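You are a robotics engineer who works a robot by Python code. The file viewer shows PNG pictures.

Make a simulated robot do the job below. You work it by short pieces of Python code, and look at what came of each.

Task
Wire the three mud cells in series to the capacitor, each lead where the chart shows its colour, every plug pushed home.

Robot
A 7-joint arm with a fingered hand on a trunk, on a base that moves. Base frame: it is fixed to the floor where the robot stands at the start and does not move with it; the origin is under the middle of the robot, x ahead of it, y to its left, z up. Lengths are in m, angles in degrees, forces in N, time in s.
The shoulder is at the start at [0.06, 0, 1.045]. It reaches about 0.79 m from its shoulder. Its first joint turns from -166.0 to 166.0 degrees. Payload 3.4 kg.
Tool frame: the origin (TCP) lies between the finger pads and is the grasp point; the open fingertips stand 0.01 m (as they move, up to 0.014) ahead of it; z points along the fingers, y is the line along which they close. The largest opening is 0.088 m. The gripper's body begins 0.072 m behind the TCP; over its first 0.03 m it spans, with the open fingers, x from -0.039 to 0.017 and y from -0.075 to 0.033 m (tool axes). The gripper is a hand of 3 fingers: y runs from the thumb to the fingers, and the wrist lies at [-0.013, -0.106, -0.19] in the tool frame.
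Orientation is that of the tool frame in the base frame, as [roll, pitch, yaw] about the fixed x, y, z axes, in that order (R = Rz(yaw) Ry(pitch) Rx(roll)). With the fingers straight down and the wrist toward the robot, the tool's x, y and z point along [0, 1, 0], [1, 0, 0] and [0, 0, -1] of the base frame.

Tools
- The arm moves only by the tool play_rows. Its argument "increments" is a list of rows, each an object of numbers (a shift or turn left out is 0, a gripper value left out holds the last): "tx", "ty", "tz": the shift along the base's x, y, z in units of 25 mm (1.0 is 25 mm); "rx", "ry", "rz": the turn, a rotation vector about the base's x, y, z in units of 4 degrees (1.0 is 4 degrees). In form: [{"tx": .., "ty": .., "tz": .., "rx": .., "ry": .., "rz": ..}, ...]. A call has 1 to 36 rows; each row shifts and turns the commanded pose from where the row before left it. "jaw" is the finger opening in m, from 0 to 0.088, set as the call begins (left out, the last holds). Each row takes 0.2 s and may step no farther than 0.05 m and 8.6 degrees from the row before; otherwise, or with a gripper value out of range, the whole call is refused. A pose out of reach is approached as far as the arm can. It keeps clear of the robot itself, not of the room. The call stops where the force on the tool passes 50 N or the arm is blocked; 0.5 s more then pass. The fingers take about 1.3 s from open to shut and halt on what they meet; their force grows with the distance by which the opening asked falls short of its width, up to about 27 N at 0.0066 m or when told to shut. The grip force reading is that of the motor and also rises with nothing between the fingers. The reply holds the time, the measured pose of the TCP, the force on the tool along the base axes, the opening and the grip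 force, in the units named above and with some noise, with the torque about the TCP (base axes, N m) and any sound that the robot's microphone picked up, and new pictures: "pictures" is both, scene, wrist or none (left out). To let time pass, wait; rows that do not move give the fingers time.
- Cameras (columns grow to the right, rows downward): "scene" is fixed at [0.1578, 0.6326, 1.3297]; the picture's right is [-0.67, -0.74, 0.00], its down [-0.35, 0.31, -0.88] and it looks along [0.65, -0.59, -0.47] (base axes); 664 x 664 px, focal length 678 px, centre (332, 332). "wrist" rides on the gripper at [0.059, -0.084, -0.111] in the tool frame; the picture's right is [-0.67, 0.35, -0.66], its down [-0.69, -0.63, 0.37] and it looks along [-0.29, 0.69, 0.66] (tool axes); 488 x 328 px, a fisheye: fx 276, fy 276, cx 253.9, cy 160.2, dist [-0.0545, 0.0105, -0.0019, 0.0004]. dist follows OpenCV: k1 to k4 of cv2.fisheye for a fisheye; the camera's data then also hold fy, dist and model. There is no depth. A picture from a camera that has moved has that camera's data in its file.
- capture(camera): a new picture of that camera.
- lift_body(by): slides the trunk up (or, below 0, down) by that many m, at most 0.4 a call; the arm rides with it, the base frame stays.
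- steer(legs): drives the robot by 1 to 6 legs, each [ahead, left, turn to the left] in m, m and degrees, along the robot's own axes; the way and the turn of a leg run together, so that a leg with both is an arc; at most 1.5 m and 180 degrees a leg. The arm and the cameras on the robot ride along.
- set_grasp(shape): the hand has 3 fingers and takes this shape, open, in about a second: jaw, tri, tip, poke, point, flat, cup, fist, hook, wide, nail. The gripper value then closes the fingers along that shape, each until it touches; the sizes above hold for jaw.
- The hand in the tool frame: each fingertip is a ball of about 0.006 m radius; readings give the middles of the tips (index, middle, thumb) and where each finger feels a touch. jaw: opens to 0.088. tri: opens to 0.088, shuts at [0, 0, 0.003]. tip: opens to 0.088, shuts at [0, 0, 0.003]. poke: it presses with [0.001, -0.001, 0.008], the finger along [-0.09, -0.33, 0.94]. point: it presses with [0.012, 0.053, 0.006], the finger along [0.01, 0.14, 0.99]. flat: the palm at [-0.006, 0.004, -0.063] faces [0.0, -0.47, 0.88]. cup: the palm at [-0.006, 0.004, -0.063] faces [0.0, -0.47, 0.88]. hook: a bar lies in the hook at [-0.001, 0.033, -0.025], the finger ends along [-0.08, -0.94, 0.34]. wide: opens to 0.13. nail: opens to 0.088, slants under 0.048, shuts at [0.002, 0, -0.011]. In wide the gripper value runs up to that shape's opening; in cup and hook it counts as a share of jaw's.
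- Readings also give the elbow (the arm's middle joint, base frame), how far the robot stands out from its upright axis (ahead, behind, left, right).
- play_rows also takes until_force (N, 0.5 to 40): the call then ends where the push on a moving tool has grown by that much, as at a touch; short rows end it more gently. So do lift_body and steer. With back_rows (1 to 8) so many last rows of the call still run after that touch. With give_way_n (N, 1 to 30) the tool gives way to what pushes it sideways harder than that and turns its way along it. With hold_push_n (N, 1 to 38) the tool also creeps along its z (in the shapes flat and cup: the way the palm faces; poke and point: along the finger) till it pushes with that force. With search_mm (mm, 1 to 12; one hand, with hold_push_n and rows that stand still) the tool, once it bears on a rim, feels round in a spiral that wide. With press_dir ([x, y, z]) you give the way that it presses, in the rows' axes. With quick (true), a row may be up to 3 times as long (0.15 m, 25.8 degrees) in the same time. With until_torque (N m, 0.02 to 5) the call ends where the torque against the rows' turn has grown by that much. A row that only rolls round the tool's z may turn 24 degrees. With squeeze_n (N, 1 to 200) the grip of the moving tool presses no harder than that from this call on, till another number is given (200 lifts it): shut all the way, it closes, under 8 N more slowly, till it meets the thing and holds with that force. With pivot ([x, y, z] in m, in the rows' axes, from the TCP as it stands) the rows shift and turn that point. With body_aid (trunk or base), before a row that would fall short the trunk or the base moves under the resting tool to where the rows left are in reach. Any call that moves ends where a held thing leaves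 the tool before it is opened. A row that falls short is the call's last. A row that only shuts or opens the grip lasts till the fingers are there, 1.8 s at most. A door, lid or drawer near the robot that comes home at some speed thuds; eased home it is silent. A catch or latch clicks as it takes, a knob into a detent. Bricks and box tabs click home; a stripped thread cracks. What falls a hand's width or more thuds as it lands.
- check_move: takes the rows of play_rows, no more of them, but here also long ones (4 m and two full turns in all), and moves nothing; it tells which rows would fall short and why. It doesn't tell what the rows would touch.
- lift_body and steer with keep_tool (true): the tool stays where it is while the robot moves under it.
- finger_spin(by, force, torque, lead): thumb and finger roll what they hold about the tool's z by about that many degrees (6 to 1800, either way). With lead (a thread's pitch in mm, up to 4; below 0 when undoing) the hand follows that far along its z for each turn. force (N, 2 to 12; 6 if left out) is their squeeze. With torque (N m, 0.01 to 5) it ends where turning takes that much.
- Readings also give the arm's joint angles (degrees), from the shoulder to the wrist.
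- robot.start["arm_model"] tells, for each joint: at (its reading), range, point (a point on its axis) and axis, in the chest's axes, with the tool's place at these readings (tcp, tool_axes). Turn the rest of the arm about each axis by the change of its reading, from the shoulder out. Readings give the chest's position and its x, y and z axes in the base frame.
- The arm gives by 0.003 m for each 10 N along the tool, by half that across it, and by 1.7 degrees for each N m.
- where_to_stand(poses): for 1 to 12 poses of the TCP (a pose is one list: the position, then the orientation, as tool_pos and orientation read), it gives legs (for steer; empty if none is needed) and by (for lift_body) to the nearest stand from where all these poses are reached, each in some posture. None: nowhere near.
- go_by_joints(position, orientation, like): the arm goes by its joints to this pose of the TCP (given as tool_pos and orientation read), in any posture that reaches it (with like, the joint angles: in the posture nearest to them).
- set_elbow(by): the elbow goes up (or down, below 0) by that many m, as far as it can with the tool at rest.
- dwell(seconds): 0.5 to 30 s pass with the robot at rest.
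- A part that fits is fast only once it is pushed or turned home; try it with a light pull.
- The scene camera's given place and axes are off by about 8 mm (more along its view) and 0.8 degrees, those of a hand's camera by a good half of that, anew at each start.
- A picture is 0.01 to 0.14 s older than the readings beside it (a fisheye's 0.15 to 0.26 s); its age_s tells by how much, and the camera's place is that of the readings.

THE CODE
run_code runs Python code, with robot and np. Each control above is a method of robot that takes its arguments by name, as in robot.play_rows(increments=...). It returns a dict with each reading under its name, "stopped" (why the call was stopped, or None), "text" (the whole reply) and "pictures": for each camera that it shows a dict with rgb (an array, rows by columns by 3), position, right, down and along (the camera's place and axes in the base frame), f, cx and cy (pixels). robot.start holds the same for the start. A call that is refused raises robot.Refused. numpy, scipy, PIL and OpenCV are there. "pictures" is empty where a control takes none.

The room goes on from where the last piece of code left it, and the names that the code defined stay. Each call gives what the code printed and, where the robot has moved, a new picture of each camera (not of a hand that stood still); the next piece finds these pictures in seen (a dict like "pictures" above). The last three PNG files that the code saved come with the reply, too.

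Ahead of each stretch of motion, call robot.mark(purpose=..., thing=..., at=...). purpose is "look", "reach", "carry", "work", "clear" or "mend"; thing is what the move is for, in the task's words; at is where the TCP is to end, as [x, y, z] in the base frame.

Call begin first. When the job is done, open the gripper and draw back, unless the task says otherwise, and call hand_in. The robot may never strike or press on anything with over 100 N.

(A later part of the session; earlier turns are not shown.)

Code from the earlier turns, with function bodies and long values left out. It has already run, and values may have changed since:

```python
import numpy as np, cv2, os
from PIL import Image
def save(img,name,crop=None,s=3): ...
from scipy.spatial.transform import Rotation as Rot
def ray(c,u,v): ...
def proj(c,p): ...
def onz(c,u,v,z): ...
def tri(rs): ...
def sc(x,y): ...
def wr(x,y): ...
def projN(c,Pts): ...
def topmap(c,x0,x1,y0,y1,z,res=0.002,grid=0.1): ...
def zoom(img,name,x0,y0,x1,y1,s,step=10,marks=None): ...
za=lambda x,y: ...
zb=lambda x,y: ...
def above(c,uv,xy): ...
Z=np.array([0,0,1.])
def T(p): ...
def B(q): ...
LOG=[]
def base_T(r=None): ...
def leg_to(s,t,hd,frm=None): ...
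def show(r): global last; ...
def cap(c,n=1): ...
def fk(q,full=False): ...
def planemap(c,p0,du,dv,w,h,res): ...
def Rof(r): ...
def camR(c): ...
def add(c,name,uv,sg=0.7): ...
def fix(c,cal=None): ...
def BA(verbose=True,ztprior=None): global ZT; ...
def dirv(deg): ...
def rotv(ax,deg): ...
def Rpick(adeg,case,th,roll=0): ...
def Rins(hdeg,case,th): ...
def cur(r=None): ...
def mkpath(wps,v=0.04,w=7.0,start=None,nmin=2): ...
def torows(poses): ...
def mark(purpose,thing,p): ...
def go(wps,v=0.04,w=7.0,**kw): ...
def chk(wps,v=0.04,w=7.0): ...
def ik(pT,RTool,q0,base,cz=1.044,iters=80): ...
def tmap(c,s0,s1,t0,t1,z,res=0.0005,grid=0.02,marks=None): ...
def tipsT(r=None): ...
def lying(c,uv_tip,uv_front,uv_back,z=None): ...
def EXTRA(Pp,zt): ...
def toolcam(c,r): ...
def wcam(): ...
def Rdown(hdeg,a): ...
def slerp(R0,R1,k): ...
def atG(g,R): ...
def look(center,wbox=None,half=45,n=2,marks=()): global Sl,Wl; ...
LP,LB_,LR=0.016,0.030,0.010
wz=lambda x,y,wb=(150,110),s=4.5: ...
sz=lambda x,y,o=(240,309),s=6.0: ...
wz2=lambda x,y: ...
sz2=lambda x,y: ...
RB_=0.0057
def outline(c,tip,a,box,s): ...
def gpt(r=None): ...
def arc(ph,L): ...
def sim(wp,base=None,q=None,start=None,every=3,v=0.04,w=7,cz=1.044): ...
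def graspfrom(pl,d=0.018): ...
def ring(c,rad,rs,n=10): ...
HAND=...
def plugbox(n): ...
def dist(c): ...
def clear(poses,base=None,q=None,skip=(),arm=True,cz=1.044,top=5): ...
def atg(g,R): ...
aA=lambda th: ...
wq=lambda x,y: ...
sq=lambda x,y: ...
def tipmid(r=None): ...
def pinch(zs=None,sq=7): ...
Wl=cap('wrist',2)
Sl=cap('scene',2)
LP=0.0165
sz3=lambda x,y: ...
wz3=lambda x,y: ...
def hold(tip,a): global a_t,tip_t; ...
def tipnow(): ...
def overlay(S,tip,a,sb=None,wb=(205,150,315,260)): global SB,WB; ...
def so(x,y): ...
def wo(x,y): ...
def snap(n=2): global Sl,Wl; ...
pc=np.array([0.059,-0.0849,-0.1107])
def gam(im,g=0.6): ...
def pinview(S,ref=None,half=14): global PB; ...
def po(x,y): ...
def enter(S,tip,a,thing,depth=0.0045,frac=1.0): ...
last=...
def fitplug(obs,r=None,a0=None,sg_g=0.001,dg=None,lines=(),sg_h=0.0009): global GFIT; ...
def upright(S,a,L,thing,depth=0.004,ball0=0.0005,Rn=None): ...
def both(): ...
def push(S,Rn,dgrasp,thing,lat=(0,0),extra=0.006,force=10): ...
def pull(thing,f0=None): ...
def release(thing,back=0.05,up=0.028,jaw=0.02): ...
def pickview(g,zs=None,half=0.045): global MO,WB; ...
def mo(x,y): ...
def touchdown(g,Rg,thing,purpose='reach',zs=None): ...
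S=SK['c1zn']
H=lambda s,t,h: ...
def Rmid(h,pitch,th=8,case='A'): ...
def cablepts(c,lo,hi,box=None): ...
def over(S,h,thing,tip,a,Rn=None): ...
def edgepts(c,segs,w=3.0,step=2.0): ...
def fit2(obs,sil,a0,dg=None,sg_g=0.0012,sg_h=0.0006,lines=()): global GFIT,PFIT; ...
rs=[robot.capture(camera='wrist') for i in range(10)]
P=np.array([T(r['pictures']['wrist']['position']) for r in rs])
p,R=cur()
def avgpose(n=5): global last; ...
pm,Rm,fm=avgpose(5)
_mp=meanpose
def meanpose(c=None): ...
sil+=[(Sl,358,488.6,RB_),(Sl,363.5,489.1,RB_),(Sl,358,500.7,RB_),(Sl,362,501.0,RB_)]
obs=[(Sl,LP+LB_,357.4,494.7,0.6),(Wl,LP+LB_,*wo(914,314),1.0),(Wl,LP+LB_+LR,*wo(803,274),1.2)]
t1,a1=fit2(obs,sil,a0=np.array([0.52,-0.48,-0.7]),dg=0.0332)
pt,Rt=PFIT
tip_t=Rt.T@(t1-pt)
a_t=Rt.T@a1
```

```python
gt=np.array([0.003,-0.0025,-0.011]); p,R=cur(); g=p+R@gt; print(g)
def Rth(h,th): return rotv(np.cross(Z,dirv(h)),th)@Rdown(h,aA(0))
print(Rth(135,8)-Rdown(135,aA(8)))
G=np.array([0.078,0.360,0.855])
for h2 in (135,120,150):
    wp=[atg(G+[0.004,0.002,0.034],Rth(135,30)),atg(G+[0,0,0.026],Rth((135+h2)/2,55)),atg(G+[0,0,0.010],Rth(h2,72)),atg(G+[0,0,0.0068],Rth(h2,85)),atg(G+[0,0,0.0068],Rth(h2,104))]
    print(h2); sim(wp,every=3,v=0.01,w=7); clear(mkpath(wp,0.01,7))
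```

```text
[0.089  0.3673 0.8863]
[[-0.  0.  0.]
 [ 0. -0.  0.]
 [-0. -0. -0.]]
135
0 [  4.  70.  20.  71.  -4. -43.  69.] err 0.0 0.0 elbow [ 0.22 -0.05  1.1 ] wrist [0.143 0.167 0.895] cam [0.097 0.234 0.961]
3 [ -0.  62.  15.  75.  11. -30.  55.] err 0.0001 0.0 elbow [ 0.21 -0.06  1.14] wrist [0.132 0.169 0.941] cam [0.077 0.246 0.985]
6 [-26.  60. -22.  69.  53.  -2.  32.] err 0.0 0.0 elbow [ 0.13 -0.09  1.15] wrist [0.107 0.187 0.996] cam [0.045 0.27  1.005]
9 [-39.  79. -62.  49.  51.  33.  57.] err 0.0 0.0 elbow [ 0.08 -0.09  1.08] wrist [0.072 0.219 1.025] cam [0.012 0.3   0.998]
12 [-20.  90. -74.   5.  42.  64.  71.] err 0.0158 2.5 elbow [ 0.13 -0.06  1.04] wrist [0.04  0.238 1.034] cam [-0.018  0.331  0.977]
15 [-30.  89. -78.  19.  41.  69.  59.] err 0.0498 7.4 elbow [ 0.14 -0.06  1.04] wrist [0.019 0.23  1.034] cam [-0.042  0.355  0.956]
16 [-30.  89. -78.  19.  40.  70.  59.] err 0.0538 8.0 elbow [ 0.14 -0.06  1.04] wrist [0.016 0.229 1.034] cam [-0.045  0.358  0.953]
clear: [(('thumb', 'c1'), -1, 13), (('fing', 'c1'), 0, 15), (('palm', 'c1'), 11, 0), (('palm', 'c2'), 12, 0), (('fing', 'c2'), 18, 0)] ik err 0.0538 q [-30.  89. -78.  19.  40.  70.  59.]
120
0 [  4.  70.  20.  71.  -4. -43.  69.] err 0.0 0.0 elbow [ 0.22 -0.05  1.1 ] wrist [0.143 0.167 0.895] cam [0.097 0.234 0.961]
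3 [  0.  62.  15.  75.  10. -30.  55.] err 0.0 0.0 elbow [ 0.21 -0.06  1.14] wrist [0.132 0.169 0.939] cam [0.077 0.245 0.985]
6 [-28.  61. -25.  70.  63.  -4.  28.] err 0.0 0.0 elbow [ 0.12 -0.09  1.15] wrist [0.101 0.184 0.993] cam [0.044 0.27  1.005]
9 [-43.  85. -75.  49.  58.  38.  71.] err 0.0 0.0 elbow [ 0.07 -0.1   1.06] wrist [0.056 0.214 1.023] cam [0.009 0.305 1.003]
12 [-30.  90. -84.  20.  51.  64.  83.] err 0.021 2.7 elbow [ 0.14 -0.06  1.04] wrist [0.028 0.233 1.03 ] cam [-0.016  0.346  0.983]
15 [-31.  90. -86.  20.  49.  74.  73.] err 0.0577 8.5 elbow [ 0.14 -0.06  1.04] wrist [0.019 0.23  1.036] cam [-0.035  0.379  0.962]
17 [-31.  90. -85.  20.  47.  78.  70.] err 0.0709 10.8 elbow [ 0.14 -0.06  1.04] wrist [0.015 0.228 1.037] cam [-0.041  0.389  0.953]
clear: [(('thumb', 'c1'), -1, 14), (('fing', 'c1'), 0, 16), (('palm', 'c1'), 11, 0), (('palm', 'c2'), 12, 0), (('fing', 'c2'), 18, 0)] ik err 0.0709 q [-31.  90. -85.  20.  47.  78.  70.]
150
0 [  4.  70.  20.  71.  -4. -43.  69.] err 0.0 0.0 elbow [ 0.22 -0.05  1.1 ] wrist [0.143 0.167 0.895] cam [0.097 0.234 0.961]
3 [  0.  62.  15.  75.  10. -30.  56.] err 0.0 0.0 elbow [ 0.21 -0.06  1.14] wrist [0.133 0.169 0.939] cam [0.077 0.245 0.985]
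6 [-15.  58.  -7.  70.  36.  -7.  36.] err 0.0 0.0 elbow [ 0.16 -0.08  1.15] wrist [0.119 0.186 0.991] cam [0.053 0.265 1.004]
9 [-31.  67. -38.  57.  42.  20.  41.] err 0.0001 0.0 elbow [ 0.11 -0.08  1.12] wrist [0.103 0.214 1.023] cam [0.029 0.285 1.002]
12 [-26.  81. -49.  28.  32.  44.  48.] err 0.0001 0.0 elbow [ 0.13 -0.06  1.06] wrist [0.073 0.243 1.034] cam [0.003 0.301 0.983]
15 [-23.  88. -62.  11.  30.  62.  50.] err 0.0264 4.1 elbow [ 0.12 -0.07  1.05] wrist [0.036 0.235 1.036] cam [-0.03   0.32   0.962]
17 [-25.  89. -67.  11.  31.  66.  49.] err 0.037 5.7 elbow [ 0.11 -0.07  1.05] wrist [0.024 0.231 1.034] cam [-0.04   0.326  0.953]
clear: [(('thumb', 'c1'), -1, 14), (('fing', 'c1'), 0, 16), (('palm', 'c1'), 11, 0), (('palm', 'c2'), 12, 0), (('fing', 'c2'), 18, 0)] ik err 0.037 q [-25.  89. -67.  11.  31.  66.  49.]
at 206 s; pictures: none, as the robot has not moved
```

```python
for h2,thf in ((170,100),(180,100),(195,100),(195,106)):
    wp=[atg(G+[0.004,0.002,0.034],Rth(135+(h2-135)*0.35,30)),atg(G+[0,0,0.026],Rth(135+(h2-135)*0.75,55)),atg(G+[0,0,0.010],Rth(h2,72)),atg(G+[0,0,0.0068],Rth(h2,85)),atg(G+[0,0,0.0068],Rth(h2,thf))]
    print(h2); sim(wp,every=3,v=0.01,w=7); clear(mkpath(wp,0.01,7))
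```

```text
170
0 [  4.  70.  20.  71.  -4. -43.  69.] err 0.0 0.0 elbow [ 0.22 -0.05  1.1 ] wrist [0.143 0.167 0.895] cam [0.097 0.234 0.961]
3 [  5.  64.  18.  73.  -9. -29.  67.] err 0.0 0.0 elbow [ 0.23 -0.06  1.13] wrist [0.156 0.175 0.934] cam [0.093 0.243 0.982]
6 [  7.  62.  21.  68. -23.  -7.  65.] err 0.0 0.0 elbow [ 0.23 -0.06  1.14] wrist [0.164 0.197 0.984] cam [0.081 0.259 1.002]
9 [  8.  66.  31.  55. -34.  16.  53.] err 0.0 0.0 elbow [ 0.24 -0.06  1.12] wrist [0.154 0.225 1.018] cam [0.062 0.272 1.005]
12 [  1.  74.  31.  38. -39.  34.  39.] err 0.0001 0.0 elbow [ 0.21 -0.05  1.09] wrist [0.127 0.246 1.031] cam [0.037 0.277 0.987]
15 [-12.  84.  22.  14. -45.  52.  36.] err 0.0065 1.1 elbow [ 0.15 -0.05  1.04] wrist [0.07  0.247 1.039] cam [-0.002  0.284  0.968]
17 [-15.  88.  18.   6. -47.  57.  33.] err 0.0135 2.1 elbow [ 0.15 -0.06  1.05] wrist [0.052 0.242 1.037] cam [-0.015  0.286  0.959]
clear: [(('thumb', 'c1'), -1, 14), (('fing', 'c1'), 0, 16), (('palm', 'c1'), 11, 0), (('palm', 'c2'), 12, 0), (('fing', 'c2'), 18, 0)] ik err 0.0135 q [-15.  88.  18.   6. -47.  57.  33.]
180
0 [  4.  70.  20.  71.  -4. -43.  69.] err 0.0 0.0 elbow [ 0.22 -0.05  1.1 ] wrist [0.143 0.167 0.895] cam [0.097 0.234 0.961]
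3 [  6.  65.  19.  73. -13. -30.  69.] err 0.0 0.0 elbow [ 0.23 -0.06  1.12] wrist [0.161 0.176 0.93 ] cam [0.097 0.242 0.98 ]
6 [ 13.  65.  29.  67. -39.  -7.  73.] err 0.0 0.0 elbow [ 0.26 -0.06  1.13] wrist [0.176 0.2   0.978] cam [0.091 0.257 1.   ]
9 [ 19.  76.  55.  54. -56.  20.  52.] err 0.0001 0.0 elbow [ 0.28 -0.06  1.09] wrist [0.174 0.229 1.012] cam [0.077 0.268 1.005]
12 [ 11.  81.  59.  37. -57.  37.  30.] err 0.0001 0.0 elbow [ 0.24 -0.05  1.07] wrist [0.155 0.251 1.027] cam [0.059 0.272 0.992]
15 [ -5.  86.  53.  14. -62.  49.  21.] err 0.0009 0.2 elbow [ 0.17 -0.05  1.04] wrist [0.106 0.255 1.039] cam [0.025 0.272 0.974]
18 [ -9.  85.  44.  15. -69.  53.  26.] err 0.0072 1.2 elbow [ 0.15 -0.06  1.04] wrist [0.066 0.246 1.038] cam [-0.001  0.272  0.959]
clear: [(('thumb', 'c1'), -1, 15), (('fing', 'c1'), 0, 17), (('palm', 'c1'), 11, 0), (('palm', 'c2'), 12, 0), (('fing', 'c2'), 18, 0)] ik err 0.0072 q [ -9.  85.  44.  15. -69.  53.  26.]
195
0 [  4.  70.  20.  71.  -4. -43.  69.] err 0.0 0.0 elbow [ 0.22 -0.05  1.1 ] wrist [0.143 0.167 0.895] cam [0.097 0.234 0.961]
3 [  7.  66.  20.  72. -19. -30.  73.] err 0.0 0.0 elbow [ 0.24 -0.06  1.12] wrist [0.168 0.178 0.927] cam [0.102 0.242 0.978]
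6 [ 22.  73.  46.  64. -73.  -3.  89.] err 0.0 0.0 elbow [ 0.29 -0.06  1.1 ] wrist [0.192 0.207 0.972] cam [0.104 0.257 0.998]
9 [ 24.  91.  82.  49. -70.  30.  36.] err 0.0001 0.0 elbow [ 0.29 -0.06  1.04] wrist [0.197 0.238 1.004] cam [0.097 0.266 1.004]
12 [  5.  92.  90.  14. -64.  49.   2.] err 0.0009 0.2 elbow [ 0.2  -0.05  1.03] wrist [0.186 0.265 1.024] cam [0.085 0.271 0.998]
15 [  1.  90.  85.  14. -73.  51.  -3.] err 0.0064 1.1 elbow [ 0.19 -0.05  1.04] wrist [0.152 0.263 1.034] cam [0.063 0.264 0.981]
18 [ -5.  88.  74.  14. -85.  51.   5.] err 0.0029 0.5 elbow [ 0.16 -0.05  1.04] wrist [0.098 0.254 1.04 ] cam [0.029 0.255 0.962]
19 [ -5.  88.  73.  14. -86.  51.   5.] err 0.0027 0.5 elbow [ 0.16 -0.05  1.04] wrist [0.091 0.252 1.04 ] cam [0.025 0.254 0.959]
clear: [(('thumb', 'c1'), -1, 16), (('fing', 'c1'), 0, 18), (('palm', 'c1'), 11, 0), (('palm', 'c2'), 12, 0), (('fing', 'c2'), 18, 0)] ik err 0.0088 q [ -5.  88.  73.  14. -86.  51.   5.]
195
0 [  4.  70.  20.  71.  -4. -43.  69.] err 0.0 0.0 elbow [ 0.22 -0.05  1.1 ] wrist [0.143 0.167 0.895] cam [0.097 0.234 0.961]
3 [  7.  66.  20.  72. -18. -30.  73.] err 0.0 0.0 elbow [ 0.24 -0.06  1.12] wrist [0.168 0.178 0.927] cam [0.102 0.242 0.978]
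6 [ 22.  73.  45.  64. -71.  -3.  89.] err 0.0 0.0 elbow [ 0.29 -0.06  1.1 ] wrist [0.191 0.207 0.971] cam [0.104 0.257 0.998]
9 [ 25.  91.  82.  49. -70.  30.  37.] err 0.0001 0.0 elbow [ 0.29 -0.06  1.04] wrist [0.197 0.238 1.003] cam [0.097 0.266 1.004]
12 [  5.  92.  90.  14. -64.  49.   2.] err 0.0007 0.1 elbow [ 0.2  -0.05  1.03] wrist [0.186 0.265 1.024] cam [0.085 0.271 0.998]
15 [  1.  90.  85.  14. -73.  51.  -3.] err 0.0065 1.1 elbow [ 0.19 -0.05  1.04] wrist [0.154 0.263 1.033] cam [0.064 0.265 0.982]
18 [ -5.  88.  74.  14. -86.  51.   5.] err 0.0028 0.5 elbow [ 0.16 -0.05  1.04] wrist [0.095 0.253 1.04 ] cam [0.027 0.255 0.96 ]
20 [ -7.  88.  69.  14. -90.  52.   8.] err 0.0024 0.4 elbow [ 0.15 -0.05  1.04] wrist [0.073 0.248 1.037] cam [0.016 0.252 0.95 ]
clear: [(('thumb', 'c1'), -1, 17), (('fing', 'c1'), 0, 19), (('palm', 'c1'), 11, 0), (('palm', 'c2'), 12, 0), (('fing', 'c2'), 18, 0)] ik err 0.009 q [ -7.  88.  69.  14. -90.  52.   8.]
at 206 s; pictures: none, as the robot has not moved
```

```python
aB=lambda th:np.array([np.cos(np.radians(th)),0,np.sin(np.radians(th))])
print([ (j['range']) for j in robot.start['arm_model']['joints']] if isinstance(robot.start['arm_model'],dict) and 'joints' in robot.start['arm_model'] else robot.start['arm_model'])
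def trace(wp,base,q=None,start=None,v=0.01,w=7,cz=1.044):
    q=np.array(last['joint angles'] if q is None else q); Q=[];worst=0
    for pp,RR in mkpath(wp,v,w,start):
        q,e1,e2,pts=ik(pp,RR,q,base,cz); Q.append(q); worst=max(worst,e1)
    Q=np.array(Q); print('   err',round(worst,4),'end',q.round(0),'min',Q.min(0).round(0),'max',Q.max(0).round(0),'maxstep',abs(np.diff(Q,axis=0)).max().round(0)); return q
p,R=cur()
for bs in [(0.2,-0.27,90),(0.12,-0.27,90),(0.05,-0.28,90),(0.12,-0.24,90)]:
    q=np.array(last['joint angles']); b0=np.array(base_T())
    for k in np.linspace(0,1,8): q,e1,e2,_=ik(p,R,q,b0+(np.array(bs)-b0)*k,1.044)
    print(bs,q.round(0),e1)
    for h2 in (135,160):
        wp=[atg(G+[0.004,0.002,0.034],Rth(135+(h2-135)*0.35,30)),atg(G+[0,0,0.026],Rth(135+(h2-135)*0.75,55)),atg(G+[0,0,0.010],Rth(h2,72)),atg(G+[0,0,0.0068],Rth(h2,85)),atg(G+[0,0,0.0068],Rth(h2,102))]
        trace(wp,bs,q)
```

```text
{'at': [56.41, 16.35, -2.09, 102.68, 43.83, 48.63, -84.55], 'range': [[-164.0, 164.0], [-84.0, 118.0], [-147.0, 147.0], [2.0, 147.0], [-164.0, 164.0], [-115.0, 115.0], [-172.0, 172.0]], 'point': [[0.0605, 0.0, -0.1532], [0.0605, 0.0, 0.0003], [0.0727, -0.0183, 0.0753], [0.1183, -0.0891, 0.2405], [0.1724, -0.1774, 0.2222], [0.2682, -0.3353, 0.1197], [0.3102, -0.3354, 0.0638]], 'axis': [[-0.0005, 0.0, -1.0], [0.8331, 0.5532, -0.0004], [0.1562, -0.2344, 0.9595], [0.8519, 0.5237, -0.0107], [0.4535, -0.7476, -0.4853], [0.796, 0.0948, 0.5978], [0.6006, -0.0009, -0.7996]], 'slides': [False, False, False, False, False, False, False], 'tcp': [0.3738, -0.3228, -0.0702], 'tool_axes': [[0.0007, 1.0, -0.0006], [1.0, -0.0007, -0.0016], [-0.0016, -0.0006, -1.0]]}
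(0.2, -0.27, 90) [ 10.  57.  20. 103.  -4. -61.  70.] 9.243109680518858e-07
   err 0.0001 end [-18.  66.  12.  46. 128. -72. -98.] min [-32.  39. -21.  46.  -4. -72. -98.] max [ 10.  66.  20. 107. 128.  -8.  70.] maxstep 38.0
   err 0.0 end [-39.  57. -31.  68. -12.  38.  49.] min [-39.  40. -31.  68. -12. -61.  43.] max [ 10.  57.  20. 106.  -1.  38.  70.] maxstep 8.0
(0.12, -0.27, 90) [ 19.  56.  17. 104. -17. -59.  78.] 1.9653306306518956e-06
   err 0.0001 end [-42.  72. -59.  61.  21.  54.  49.] min [-46.  37. -59.  61. -17. -59.  36.] max [ 19.  72.  17. 108.  34.  54.  78.] maxstep 15.0
   err 0.0 end [-11.  48.   1.  77. -51.  37.  64.] min [-11.  40.   1.  77. -51. -59.  64.] max [ 19.  56.  17. 106. -17.  37.  78.] maxstep 7.0
(0.05, -0.28, 90) [ 26.  57.  15.  99. -29. -56.  86.] 4.549892704907617e-06
   err 0.0 end [-24.  61. -32.  62. -11.  48.  58.] min [-24.  39. -32.  62. -29. -56.  58.] max [ 26.  61.  15. 104.  -3.  48.  86.] maxstep 8.0
   err 0.0001 end [ -45.   81.  -79.   77. -106.  -43.  167.] min [ -45.   43.  -79.   77. -117.  -56.   85.] max [ 26.  81.  17. 101. -29.  -8. 167.] maxstep 26.0
(0.12, -0.24, 90) [ 20.  53.  17. 112. -17. -64.  77.] 2.5305953000882984e-06
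   err 0.0001 end [-52.  72. -67.  74.  30.  51.  43.] min [-54.  33. -67.  74. -17. -64.  26.] max [ 20.  72.  17. 116.  46.  51.  77.] maxstep 17.0
   err 0.0 end [-21.  43. -12.  88. -43.  30.  64.] min [-21.  35. -12.  88. -43. -64.  62.] max [ 20.  53.  17. 114. -17.  30.  77.] maxstep 7.0
at 206 s; pictures: none, as the robot has not moved
```

```python
print(last['text'])
bs=(0.05,-0.30,90)
q=np.array(last['joint angles']); b0=np.array(base_T())
for k in np.linspace(0,1,8): q,e1,e2,_=ik(p,R,q,b0+(np.array(bs)-b0)*k,1.044)
print(q.round(0))
for h2 in (135,142,150):
    wp=[atg(G+[0.004,0.002,0.034],Rth(135+(h2-135)*0.35,30)),atg(G+[0,0,0.026],Rth(135+(h2-135)*0.75,55)),atg(G+[0,0,0.010],Rth(h2,72)),atg(G+[0,0,0.0068],Rth(h2,85)),atg(G+[0,0,0.0068],Rth(h2,102))]
    trace(wp,bs,q)
```

```text
t: 205.9
tool_pos: [0.5166, 0.2736, 0.8818]
orientation: [178.8, -82.0, 114.1]
wrist_force: [0.6, 0.3, 0.1]
mean force: [-0.21, 0.2, -0.36]
ft_torque: [0.0, 0.03, -0.02]
width: 0.0061
grip_force: 6.5
shape: nail
fingertips: [[0.0033, 0.007, -0.0109], [-0.0064, -0.0017, -0.0486], [0.0011, -0.0135, -0.0112]]
touch: [[0.0029, 0.0036, -0.0112], -, [0.0028, -0.0079, -0.0111]]
joint angles: [4.3, 69.9, 19.9, 72.2, -3.5, -43.6, 68.5]
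elbow: [0.4873, -0.1751, 1.1047]
trunk travel left (down, up): [-0.518, 0.072]
robot x, y, heading: [0.3612, -0.4682, 68.2]
stands out: [0.759, 0.273, 0.269, 0.27]
chest position: [0.3621, -0.4662, 1.0439]
chest axes: [[0.3711, 0.9286, -0.0002], [-0.9286, 0.3711, -0.0006], [-0.0005, 0.0004, 1.0]]
[ 25.  60.  15.  93. -29. -53.  86.]
   err 0.0 end [-18.  65. -26.  51. -16.  53.  59.] min [-18.  43. -26.  51. -29. -53.  59.] max [25. 65. 15. 98. -8. 53. 86.] maxstep 9.0
   err 0.0 end [-10.  59.  -8.  58. -36.  48.  62.] min [-10.  43.  -8.  58. -36. -53.  62.] max [ 25.  60.  15.  97. -28.  48.  86.] maxstep 8.0
   err 0.0001 end [  5.  57.  17.  63. -61.  49.  65.] min [  5.  45.  11.  63. -61. -53.  65.] max [ 25.  60.  21.  96. -29.  49.  86.] maxstep 8.0
at 206 s; pictures: none, as the robot has not moved
```

```python
H2=142
wp=[atg(G+[0.006,0.004,0.035],Rth(137,26)),atg(G+[0.002,0.001,0.030],Rth(139,45))]
mark('mend','re-seat the yellow plug in the pinch on cell 1 lid',wp[-1][0])
r=go(wp,v=0.01,w=7,squeeze_n=13)
r=robot.steer(legs=[leg_to(0.05,-0.30,90)],keep_tool=True); show(r); print(r['fingertips'],r.get('touch'))
snap(2); SB=(324,456,404,536); both()
```

```text
t 208.0 stopped None | TCP(table) [0.0777 0.3671 0.876 ] ori [179.7, -45.2, 117.0] F [ 0.5179  0.319  -0.9   ] w 0.0055 grip 5.8
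   q [-21.9, 58.8, -17.5, 68.5, 35.1, -0.6, 42.2] base [ 0.219 -0.369 90.369] chest z 1.0439
   rows 8 err mm [-0.3 -0.5 -0.9] deg 0.29
t 212.5 stopped None | TCP(table) [0.0718 0.3667 0.8755] ori [-179.8, -45.0, 116.5] F [0.4424 0.5042 0.2   ] w 0.0058 grip 6.2
   q [27.9, 46.1, 24.4, 95.1, -0.9, -12.0, 38.7] base [ 0.043 -0.294 89.669] chest z 1.0425
[[0.003, 0.007, -0.0094], [-0.0064, -0.0017, -0.0486], [0.0031, -0.0126, -0.0106]] [[0.0026, 0.0038, -0.0101], None, [0.0028, -0.0088, -0.0103]]
at 213 s; pictures: scene, wrist, a.png
```

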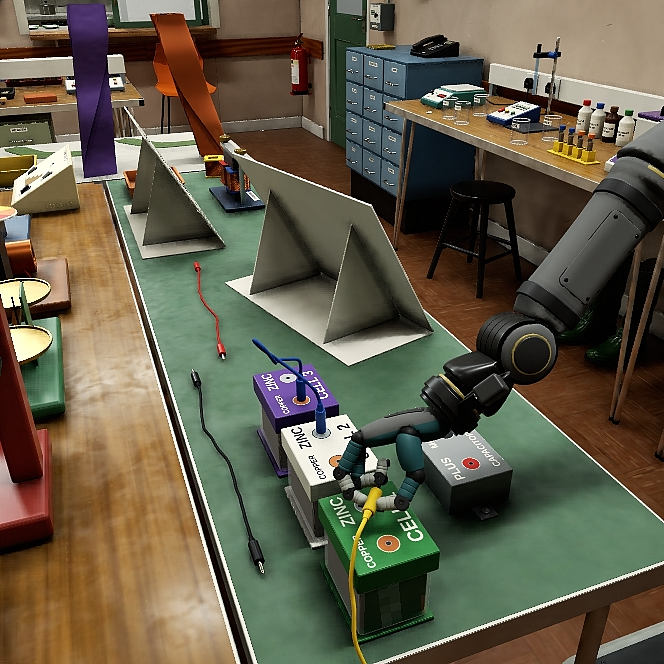

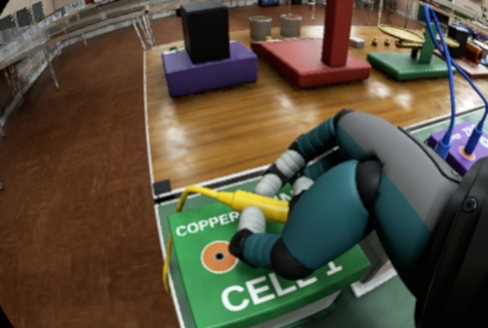

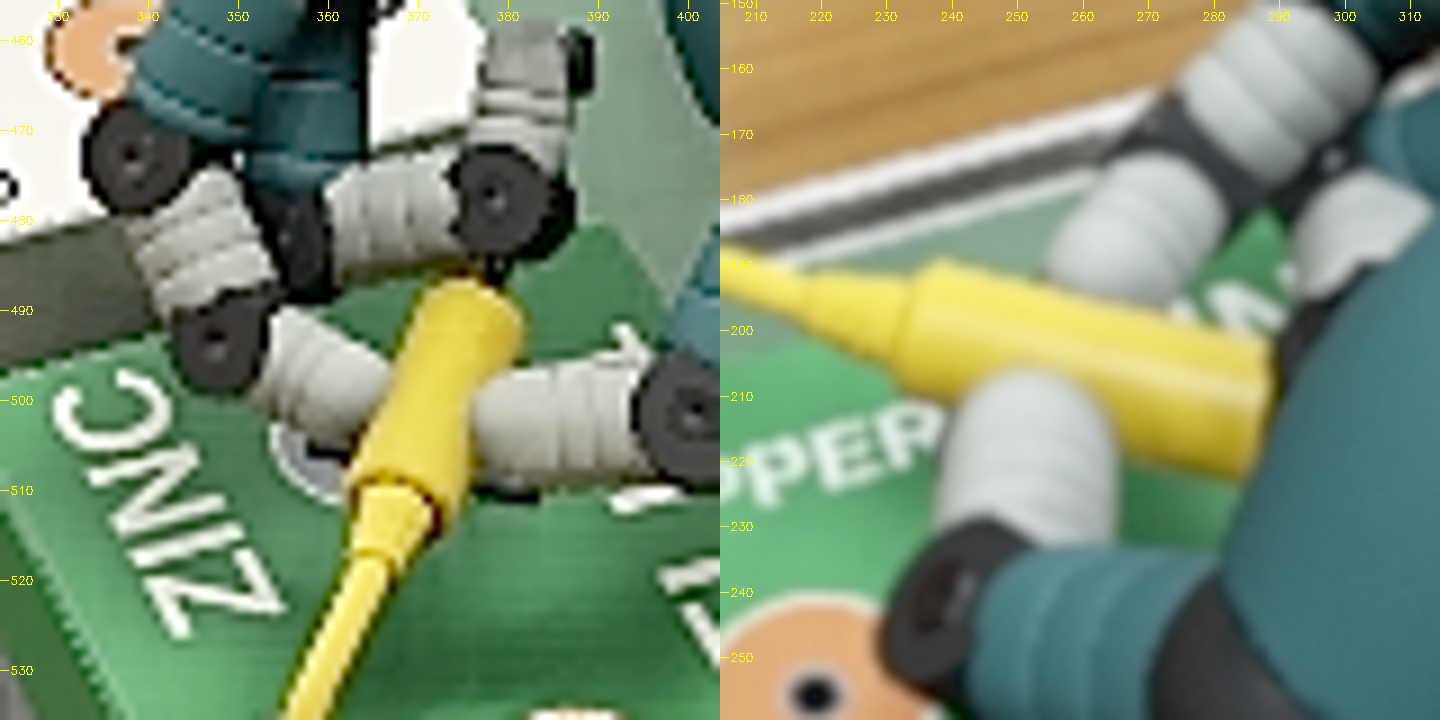

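```python
G=np.array([0.074,0.358,0.855])
wp=[atg(G+[0,0,0.018],Rth(141,58)),atg(G+[0,0,0.010],Rth(H2,68)),atg(G+[0,0,0.0072],Rth(H2,80)),atg(G+[0,0,0.0066],Rth(H2,102))]
trace(wp,base_T(),w=6); chk(wp,0.008,6)
```

```text
err 0.0002 end [-26.  63. -39.  62.  -1.  43.  46.] min [-26.  43. -39.  62.  -1. -13.  35.] max [28. 63. 25. 96. 10. 43. 46.] maxstep 10.0
12 every row is in reach
fingertips at the last pose, as now bent (base frame): [[0.51, 0.265, 0.861], [0.502, 0.258, 0.902], [0.492, 0.255, 0.862]]
at 213 s; pictures: scene, wrist
```

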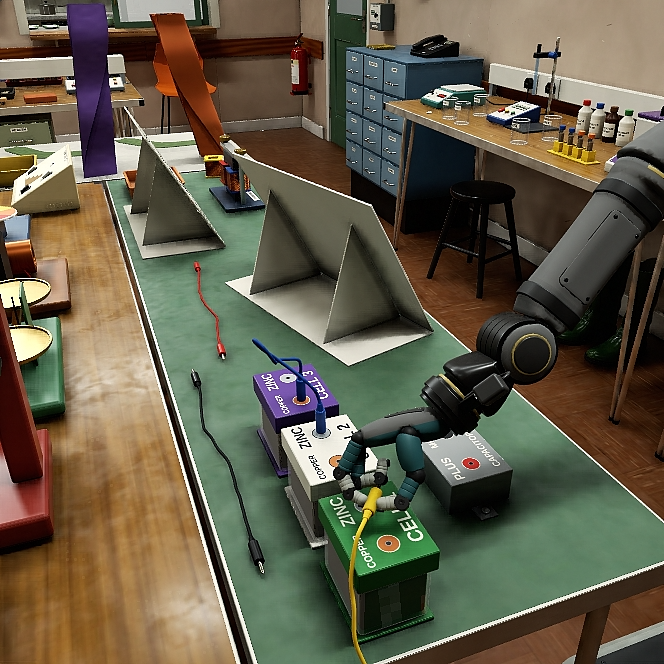

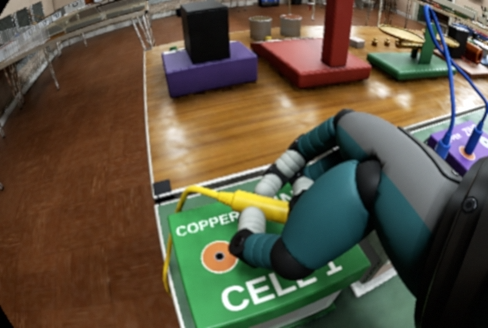

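```python
mark('mend','re-seat the yellow plug in the pinch on cell 1 lid',wp[-1][0])
r=go(wp,v=0.008,w=6,until_force=6); print(r['fingertips'],r.get('touch'),(gpt()-G)*1e3)
snap(2); SB=(324,470,404,550); both()
```

```text
t 215.6 stopped None | TCP(table) [0.0791 0.3557 0.8518] ori [-180.0, 12.2, 119.8] F [-0.638   1.0358  0.1   ] w 0.0031 grip 6.0
   q [-24.4, 63.0, -36.3, 59.9, -3.8, 43.8, 47.5] base [ 0.043 -0.294 89.669] chest z 1.0425
   rows 12 err mm [ 0.6  1.1 -0.3] deg 0.2
[[0.0044, 0.0054, -0.0098], [-0.0064, -0.0017, -0.0486], [0.0026, -0.0092, -0.0118]] [[0.0029, 0.0034, -0.0087], None, [0.0028, -0.0066, -0.0109]] [-0.6018 -0.2952  6.6165]
at 216 s; pictures: scene, wrist, a.png
```

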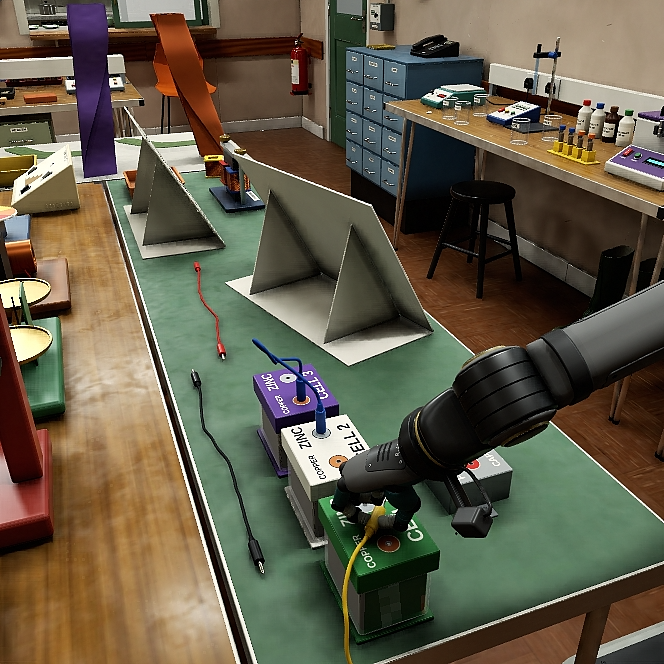

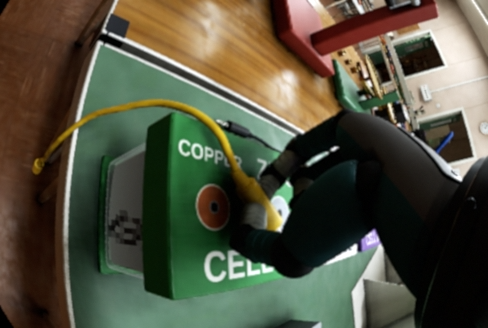

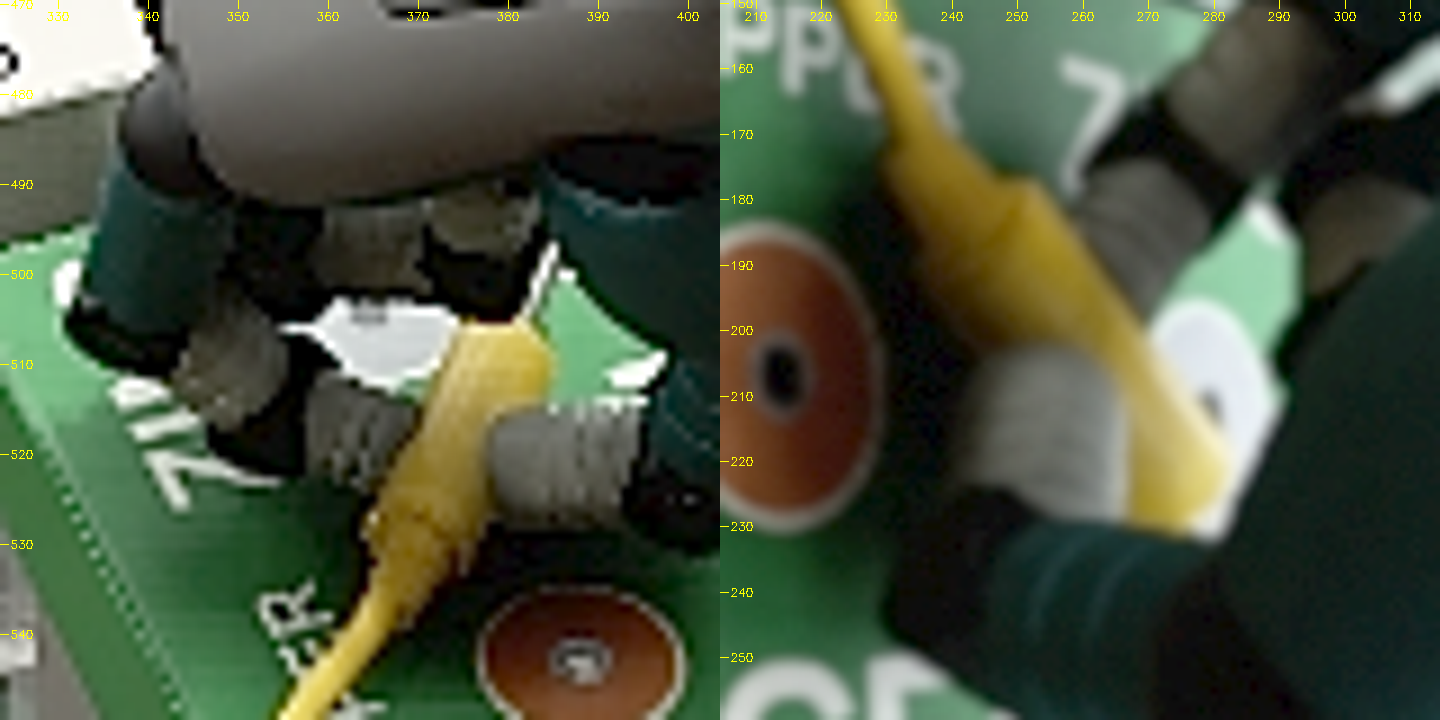

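```python
for i,(w_,s_,r_) in enumerate(LOG):
    if r_.get('width',1)<0.012:
        p_,R_=cur(r_); print(i,r_['t'],'w',r_['width'],'grip',r_['grip_force'],'pitch',round(np.degrees(np.arcsin(-R_[2,2]))),np.array(r_['fingertips'])[[0,2]].ravel()*1e3,[None if t is None else (np.array(t)*1e3).round(1).tolist() for t in r_.get('touch',[])])
```

```text
0 60.5 w 0.0064 grip 4.1 pitch 6 [  2.6   7.9 -10.1   2.2 -12.2 -11.4] [[2.4, 4.9, -9.5], None, [2.9, -8.4, -10.9]]
1 62.9 w 0.0053 grip 6.2 pitch 5 [  2.6   7.9 -10.1   3.6 -11.1 -11.5] [[2.1, 4.6, -10.4], None, [3.4, -7.3, -11.3]]
2 65.4 w 0.0052 grip 6.2 pitch 6 [  2.8   7.2  -9.6   1.9 -11.7 -11.8] [[2.0, 3.4, -9.0], None, [1.2, -8.3, -10.8]]
3 66.9 w 0.0049 grip 15.1 pitch 5 [  2.8   7.2  -9.6   1.9 -11.9 -11.9] [[2.1, 3.7, -9.7], None, [1.7, -7.1, -10.8]]
4 68.4 w 0.0049 grip 14.1 pitch 5 [  2.8   7.2  -9.6   2.8 -11.7 -12. ] [[3.2, 4.3, -9.9], None, [2.1, -6.3, -12.3]]
5 70.9 w 0.005 grip 14.6 pitch 14 [  2.8   7.2  -9.6   1.2 -11.2 -11.9] [[2.9, 3.7, -9.7], None, [1.5, -7.6, -12.6]]
6 71.9 w 0.005 grip 14.9 pitch 14 [  2.8   7.2  -9.6   1.8 -11.1 -12.4] [[3.1, 4.3, -10.1], None, [2.0, -7.4, -11.8]]
7 73.0 w 0.0055 grip 6.7 pitch 14 [  2.8   7.2  -9.6   2.4 -12.3 -11.1] [[2.1, 4.0, -10.6], None, [2.4, -8.3, -12.2]]
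8 101.2 w 0.0 grip 15.1 pitch 56 [  4.1   2.2 -12.2   2.1  -6.2 -12.6] []
9 117.8 w 0.0064 grip 6.9 pitch 8 [  3.    8.5  -9.9   1.7 -12.2 -12.3] [[3.1, 3.6, -9.8], None, [1.1, -8.4, -11.5]]
10 119.7 w 0.0068 grip 7.1 pitch 8 [  3.2   7.1 -10.3   1.  -12.7 -11. ] [[2.5, 2.9, -11.1], None, [0.2, -7.5, -12.4]]
11 119.7 w 0.0068 grip 7.1 pitch 8 [  3.2   7.1 -10.3   1.  -12.7 -11. ] [[2.5, 2.9, -11.1], None, [0.2, -7.5, -12.4]]
12 132.5 w 0.0071 grip 7.1 pitch 8 [  3.2   7.8 -11.1   2.1 -11.7 -11.8] [[3.8, 4.3, -10.9], None, [1.1, -8.2, -12.8]]
13 133.5 w 0.0071 grip 7.6 pitch 8 [  3.1   7.  -10.7   2.1 -11.7 -11.8] [[2.1, 3.2, -11.3], None, [1.1, -8.0, -12.0]]
14 134.5 w 0.0071 grip 6.9 pitch 8 [  3.1   7.  -10.7   0.7 -11.7 -11.9] [[3.2, 3.7, -10.5], None, [0.8, -7.7, -11.3]]
15 135.5 w 0.0071 grip 6.4 pitch 8 [  3.1   7.  -10.7   0.7 -11.7 -11.9] [[3.4, 4.7, -10.5], None, [0.5, -7.5, -12.7]]
16 137.2 w 0.0064 grip 6.7 pitch 8 [  3.5   8.3  -9.6   1.8 -12.2 -11.8] [[3.6, 3.9, -9.6], None, [3.0, -7.8, -11.4]]
17 138.9 w 0.006 grip 6.5 pitch 14 [  4.2   8.7  -9.7   2.9 -13.  -12.4] [[4.1, 4.1, -10.4], None, [2.3, -7.9, -10.9]]
18 141.0 w 0.0053 grip 6.6 pitch 33 [  3.1   6.7 -10.7   2.9 -13.  -12.4] [[2.1, 4.4, -8.9], None, [3.1, -8.1, -10.7]]
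20 146.3 w 0.0077 grip 20.0 pitch 33 [  3.    7.7 -10.9   3.1 -11.2 -12.8] [[1.0, 4.0, -9.0], None, [2.5, -7.1, -11.0]]
21 148.2 w 0.0063 grip 20.5 pitch 33 [  3.    7.7 -10.9   2.5 -11.8 -12.3] [[2.0, 3.9, -8.6], None, [1.0, -6.9, -10.1]]
22 149.3 w 0.0057 grip 20.0 pitch 33 [  3.    7.7 -10.9   1.2 -10.4 -12.4] [[2.0, 4.3, -8.4], None, [0.0, -7.2, -9.8]]
24 167.1 w 0.0075 grip 7.0 pitch 82 [  3.3   7.9 -11.2   2.2 -11.5 -12.2] [[3.9, 4.5, -9.3], None, [3.3, -7.7, -9.9]]
25 175.5 w 0.0056 grip 4.7 pitch 10 [  3.3   7.5 -10.    2.9 -12.7 -11. ] [[2.4, 3.8, -11.4], None, [2.4, -8.4, -11.1]]
26 177.4 w 0.0057 grip 4.3 pitch 10 [  3.3   7.5 -10.    2.9 -12.7 -11. ] [[3.3, 4.0, -11.1], None, [3.9, -8.3, -11.1]]
27 177.4 w 0.0057 grip 4.3 pitch 10 [  3.3   7.5 -10.    2.9 -12.7 -11. ] [[3.3, 4.0, -11.1], None, [3.9, -8.3, -11.1]]
28 183.0 w 0.0059 grip 3.9 pitch 10 [  3.3   7.5 -10.    2.9 -12.7 -11. ] [[3.2, 3.9, -10.6], None, [3.0, -8.1, -10.3]]
29 183.0 w 0.0059 grip 3.9 pitch 10 [  3.3   7.5 -10.    2.9 -12.7 -11. ] [[3.2, 3.9, -10.6], None, [3.0, -8.1, -10.3]]
30 189.6 w 0.0057 grip 8.9 pitch 10 [  3.3   7.5 -10.    2.9 -12.7 -11. ] [[2.7, 3.7, -10.2], None, [3.6, -7.7, -10.6]]
31 191.3 w 0.0058 grip 4.3 pitch 14 [  3.    7.1 -10.7   2.3 -11.6 -10.7] [[2.8, 3.4, -10.4], None, [3.2, -8.1, -10.8]]
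32 195.0 w 0.0052 grip 4.6 pitch 4 [  3.5   7.7 -10.    2.3 -11.6 -10.7] [[3.0, 4.0, -9.9], None, [2.3, -8.2, -11.5]]
33 195.0 w 0.0052 grip 4.6 pitch 4 [  3.5   7.7 -10.    2.3 -11.6 -10.7] [[3.0, 4.0, -9.9], None, [2.3, -8.2, -11.5]]
34 198.8 w 0.0065 grip 4.9 pitch 8 [  3.5   7.7 -10.    3.4 -12.1 -11.1] [[3.6, 4.0, -11.3], [-7.5, 0.8, -24.9], [3.0, -8.4, -11.4]]
35 205.9 w 0.0061 grip 6.5 pitch 8 [  3.3   7.  -10.9   1.1 -13.5 -11.2] [[2.9, 3.6, -11.2], None, [2.8, -7.9, -11.1]]
36 212.5 w 0.0058 grip 6.2 pitch 45 [  3.    7.   -9.4   3.1 -12.6 -10.6] [[2.6, 3.8, -10.1], None, [2.8, -8.8, -10.3]]
37 215.6 w 0.0031 grip 6.0 pitch 78 [  4.4   5.4  -9.8   2.6  -9.2 -11.8] [[2.9, 3.4, -8.7], None, [2.8, -6.6, -10.9]]
at 216 s; pictures: none, as the robot has not moved
```

```python
snap(4); WB=(205,140,315,250); SB=(348,495,398,545)
def gam2(im,g=0.55): return (255*(im/255.)**g).astype(np.uint8)
Image.fromarray(np.hstack([zoom(gam2(Sl['rgb']),None,*SB,720//50,10)[:700,:700],np.zeros((700,20,3),np.uint8),zoom(gam2(Wl['rgb']),None,*WB,720/110,10)[:700]])).save('a.png')
r=robot.dwell(seconds=0.5); show(r); print(r['fingertips'],r.get('touch'),r.get('mean force'),(gpt()-G)*1e3)
```

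```text
t 221.1 stopped None | TCP(table) [0.0792 0.3558 0.8517] ori [179.9, 12.2, 119.8] F [ 0.5934  0.1338 -0.3   ] w 0.0026 grip 5.7
   q [-24.4, 63.1, -36.3, 60.0, -3.8, 43.8, 47.5] base [ 0.043 -0.294 89.669] chest z 1.0425
[[0.0028, 0.0058, -0.0105], [-0.0064, -0.0017, -0.0486], [0.0032, -0.0097, -0.0109]] [[0.0027, 0.0048, -0.0086], None, [0.0013, -0.0068, -0.0112]] [-0.37, 0.81, 0.44] [-0.0567 -0.5884  6.521 ]
at 221 s; pictures: scene, wrist, a.png
```

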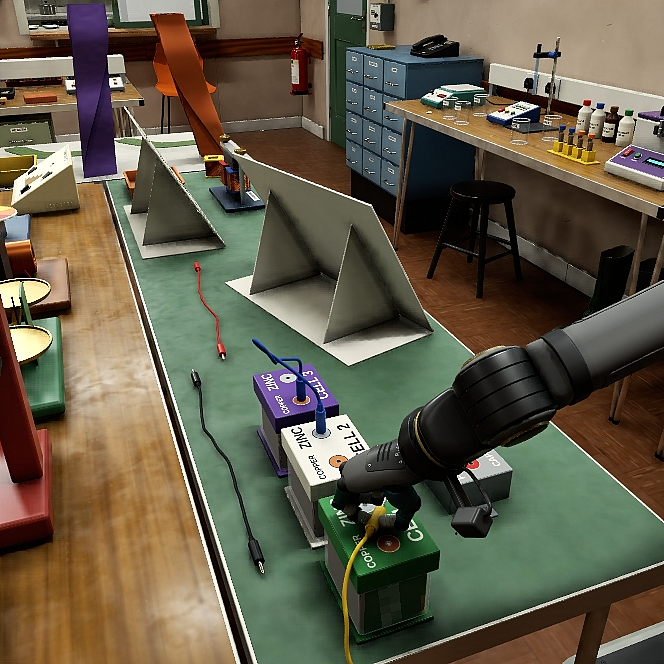

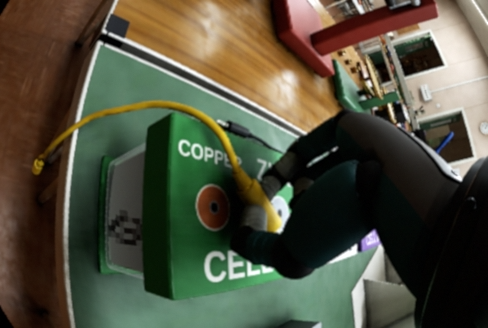

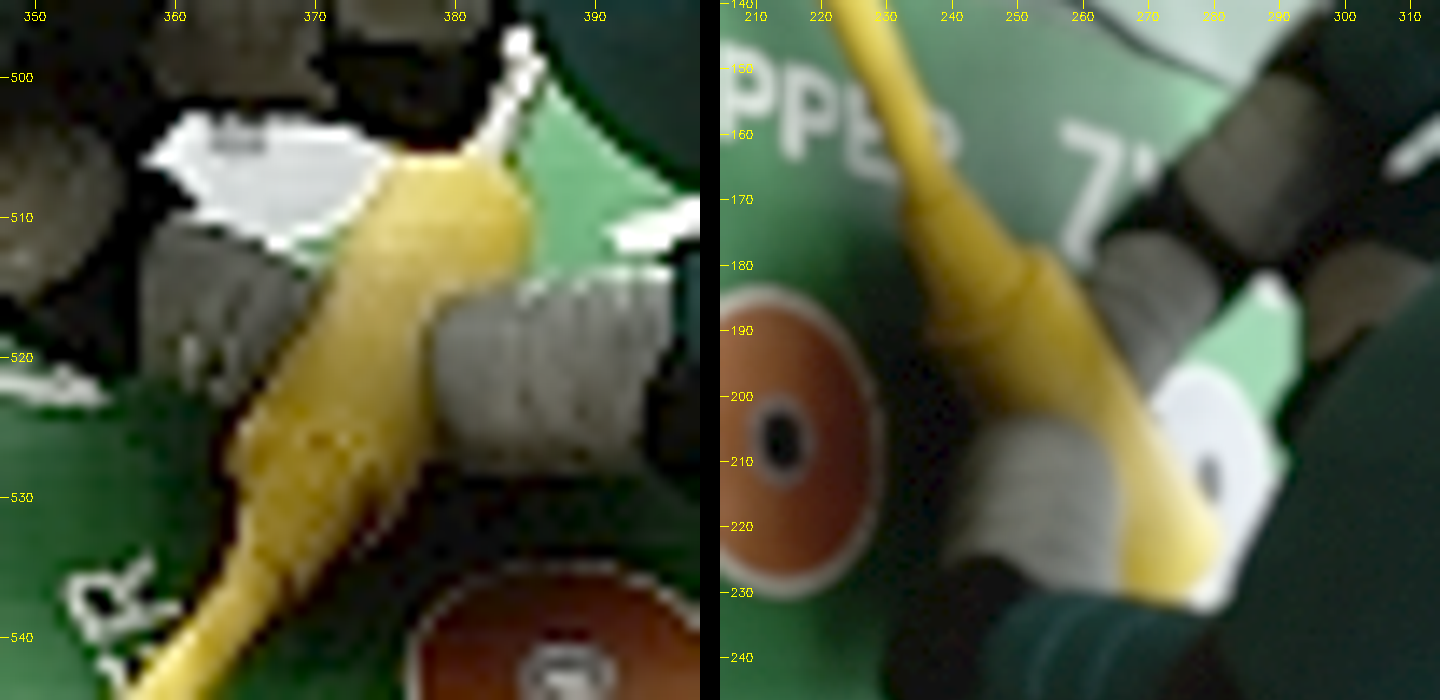

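```python
s2=lambda x,y:(348+x/14-.5,495+y/14-.5)
obs=[(Sl,0.001,*s2(519,38),0.5),(Sl,LP+LB_,*s2(308,470),0.7),(Sl,LP+LB_+LR,*s2(272,565),0.8),(Wl,LP+LB_,*wo(988,298),1.0),(Wl,LP+LB_+LR,*wo(928,195),1.2)]
sil=[(Wl,*wo(1075,292),RB_),(Wl,*wo(1160,420),RB_),(Wl,*wo(1212,505),RB_),(Sl,*s2(345,235),RB_),(Sl,*s2(240,425),RB_),(Sl,*s2(532,235),RB_),(Sl,*s2(405,490),RB_)]
t1,a1=fit2(obs,sil,a0=np.array([0.8,-0.6,0]),sg_g=0.01)
pt,Rt=PFIT; gtt=tipmid(); e=pt+Rt@gtt-t1; foot=t1+a1*(e@a1); print('axis point - fingers mid (tool, mm)',(Rt.T@(foot-pt)-gtt)*1e3,'axis height',foot[2])
print(LB_,RB_)
```

```text
tip [0.0999 0.3353 0.8641] +- [0.9 0.6 1. ] axis [ 0.7375 -0.6753  0.0099] tilt 90.6 tool axis [-0.9764 -0.0776  0.2014] grasp 0.0328 dh [ 1.  -0.4  1.1 -0.2] 
res [ 0.7  0.7  0.7  0.9 -0.6  1.5  1.4  0.5  0.1  0.4 -0.  -0.  -0.1 -0.   1.7 -0.6  1.9 -0.6 -0.4  0.4 -0.4 -0.6  0.5  0.9  0.1]
axis point - fingers mid (tool, mm) [-0.2596  0.5499 -1.0462] axis height 0.8637629605708179
0.03 0.0057
at 221 s; pictures: none, as the robot has not moved
```

```python
mark('mend','re-seat the yellow plug in the pinch on cell 1 lid',cur()[0])
r=robot.play_rows(increments=[{}]*4,jaw=0.009,hold_push_n=3,press_dir=[0,0,-1]); show(r); print(r['fingertips'],r.get('touch'),(gpt()-G)*1e3)
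W1=cap('wrist',1)
r=pinch(zs=0.855,sq=12)
snap(2); both()
Image.fromarray(zoom(gam2(W1['rgb']),None,*WB,720/110,10)).save('b.png')
```

```text
t 223.3 stopped None | TCP(table) [0.0777 0.3562 0.8515] ori [179.8, 12.1, 119.8] F [1.1592 1.6602 2.7   ] w 0.0089 grip 0.1
   q [-24.4, 63.1, -36.3, 60.0, -3.8, 43.6, 47.6] base [ 0.043 -0.294 89.669] chest z 1.0425
[[0.004, 0.0087, -0.0106], [-0.0064, -0.0017, -0.0486], [0.0032, -0.0133, -0.0126]] [[0.0061, 0.0041, -0.0048], None, None] [-2.4634  0.0208  7.0797]
t 224.8 stopped None | TCP(table) [0.0781 0.356  0.8513] ori [179.7, 12.1, 119.6] F [ 1.6361 -0.3052  5.5   ] w 0.0061 grip 11.3
   q [-24.4, 63.3, -36.4, 60.0, -3.8, 43.5, 47.8] base [ 0.043 -0.294 89.669] chest z 1.0426
[[0.0051, 0.0066, -0.0111], [-0.0068, -0.0026, -0.0468], [0.002, -0.0098, -0.0126]] [[0.006, 0.0058, -0.009], None, [0.0018, -0.0076, -0.0119]]
tip heights [6.118  8.1505]
Traceback (most recent call last):
  File "code114", line 5, in <module>
    snap(2); both()
             ~~~~^^
  File "code72", line 16, in both
    def both(): Image.fromarray(np.hstack([zoom(gam(Sl['rgb']),None,*SB,720//(SB[3]-SB[1]),10)[:720],zoom(gam(Wl['rgb']),None,*WB,720/(WB[3]-WB[1]),10)[:720]])).save('a.png')
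                                ~~~~~~~~~^^^^^^^^^^^^^^^^^^^^^^^^^^^^^^^^^^^^^^^^^^^^^^^^^^^^^^^^^^^^^^^^^^^^^^^^^^^^^^^^^^^^^^^^^^^^^^^^^^^^^^^^^^^^^^^^^^^^^^
ValueError: all the input array dimensions except for the concatenation axis must match exactly, but along dimension 0, the array at index 0 has size 700 and the array at index 1 has size 720
at 225 s; pictures: scene, wrist
```

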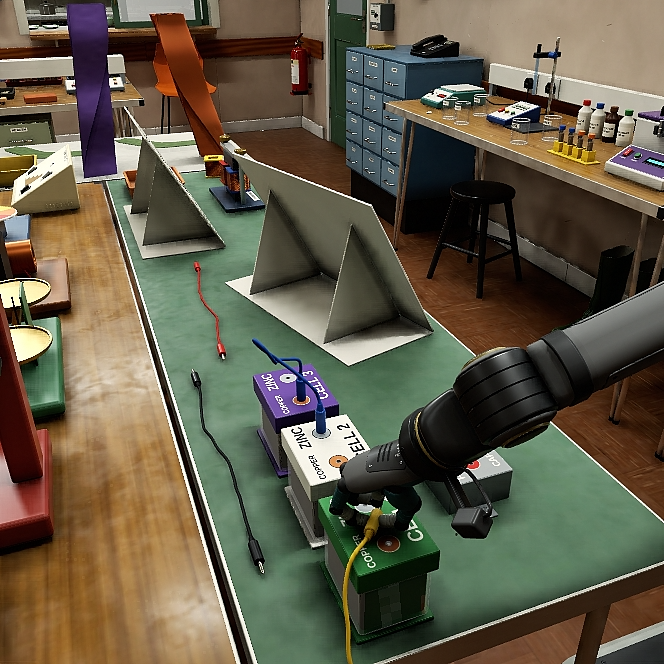

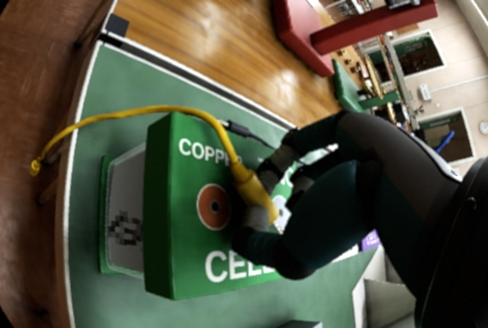

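```python
SB=(344,490,404,550); WB=(195,130,315,250)
def both(g=0.6):
    A=zoom(gam2(Sl['rgb'],g),None,*SB,720//(SB[3]-SB[1]),10); Bq=zoom(gam2(Wl['rgb'],g),None,*WB,720/(WB[3]-WB[1]),10)
    out=np.zeros((720,1440,3),np.uint8); A=A[:720,:720]; Bq=Bq[:720,:720]; out[:A.shape[0],:A.shape[1]]=A; out[:Bq.shape[0],720:720+Bq.shape[1]]=Bq; Image.fromarray(out).save('a.png')
both(); Image.fromarray(zoom(gam2(W1['rgb']),None,*WB,6,10)).save('b.png')
```

```text
at 225 s; pictures: a.png, b.png
```

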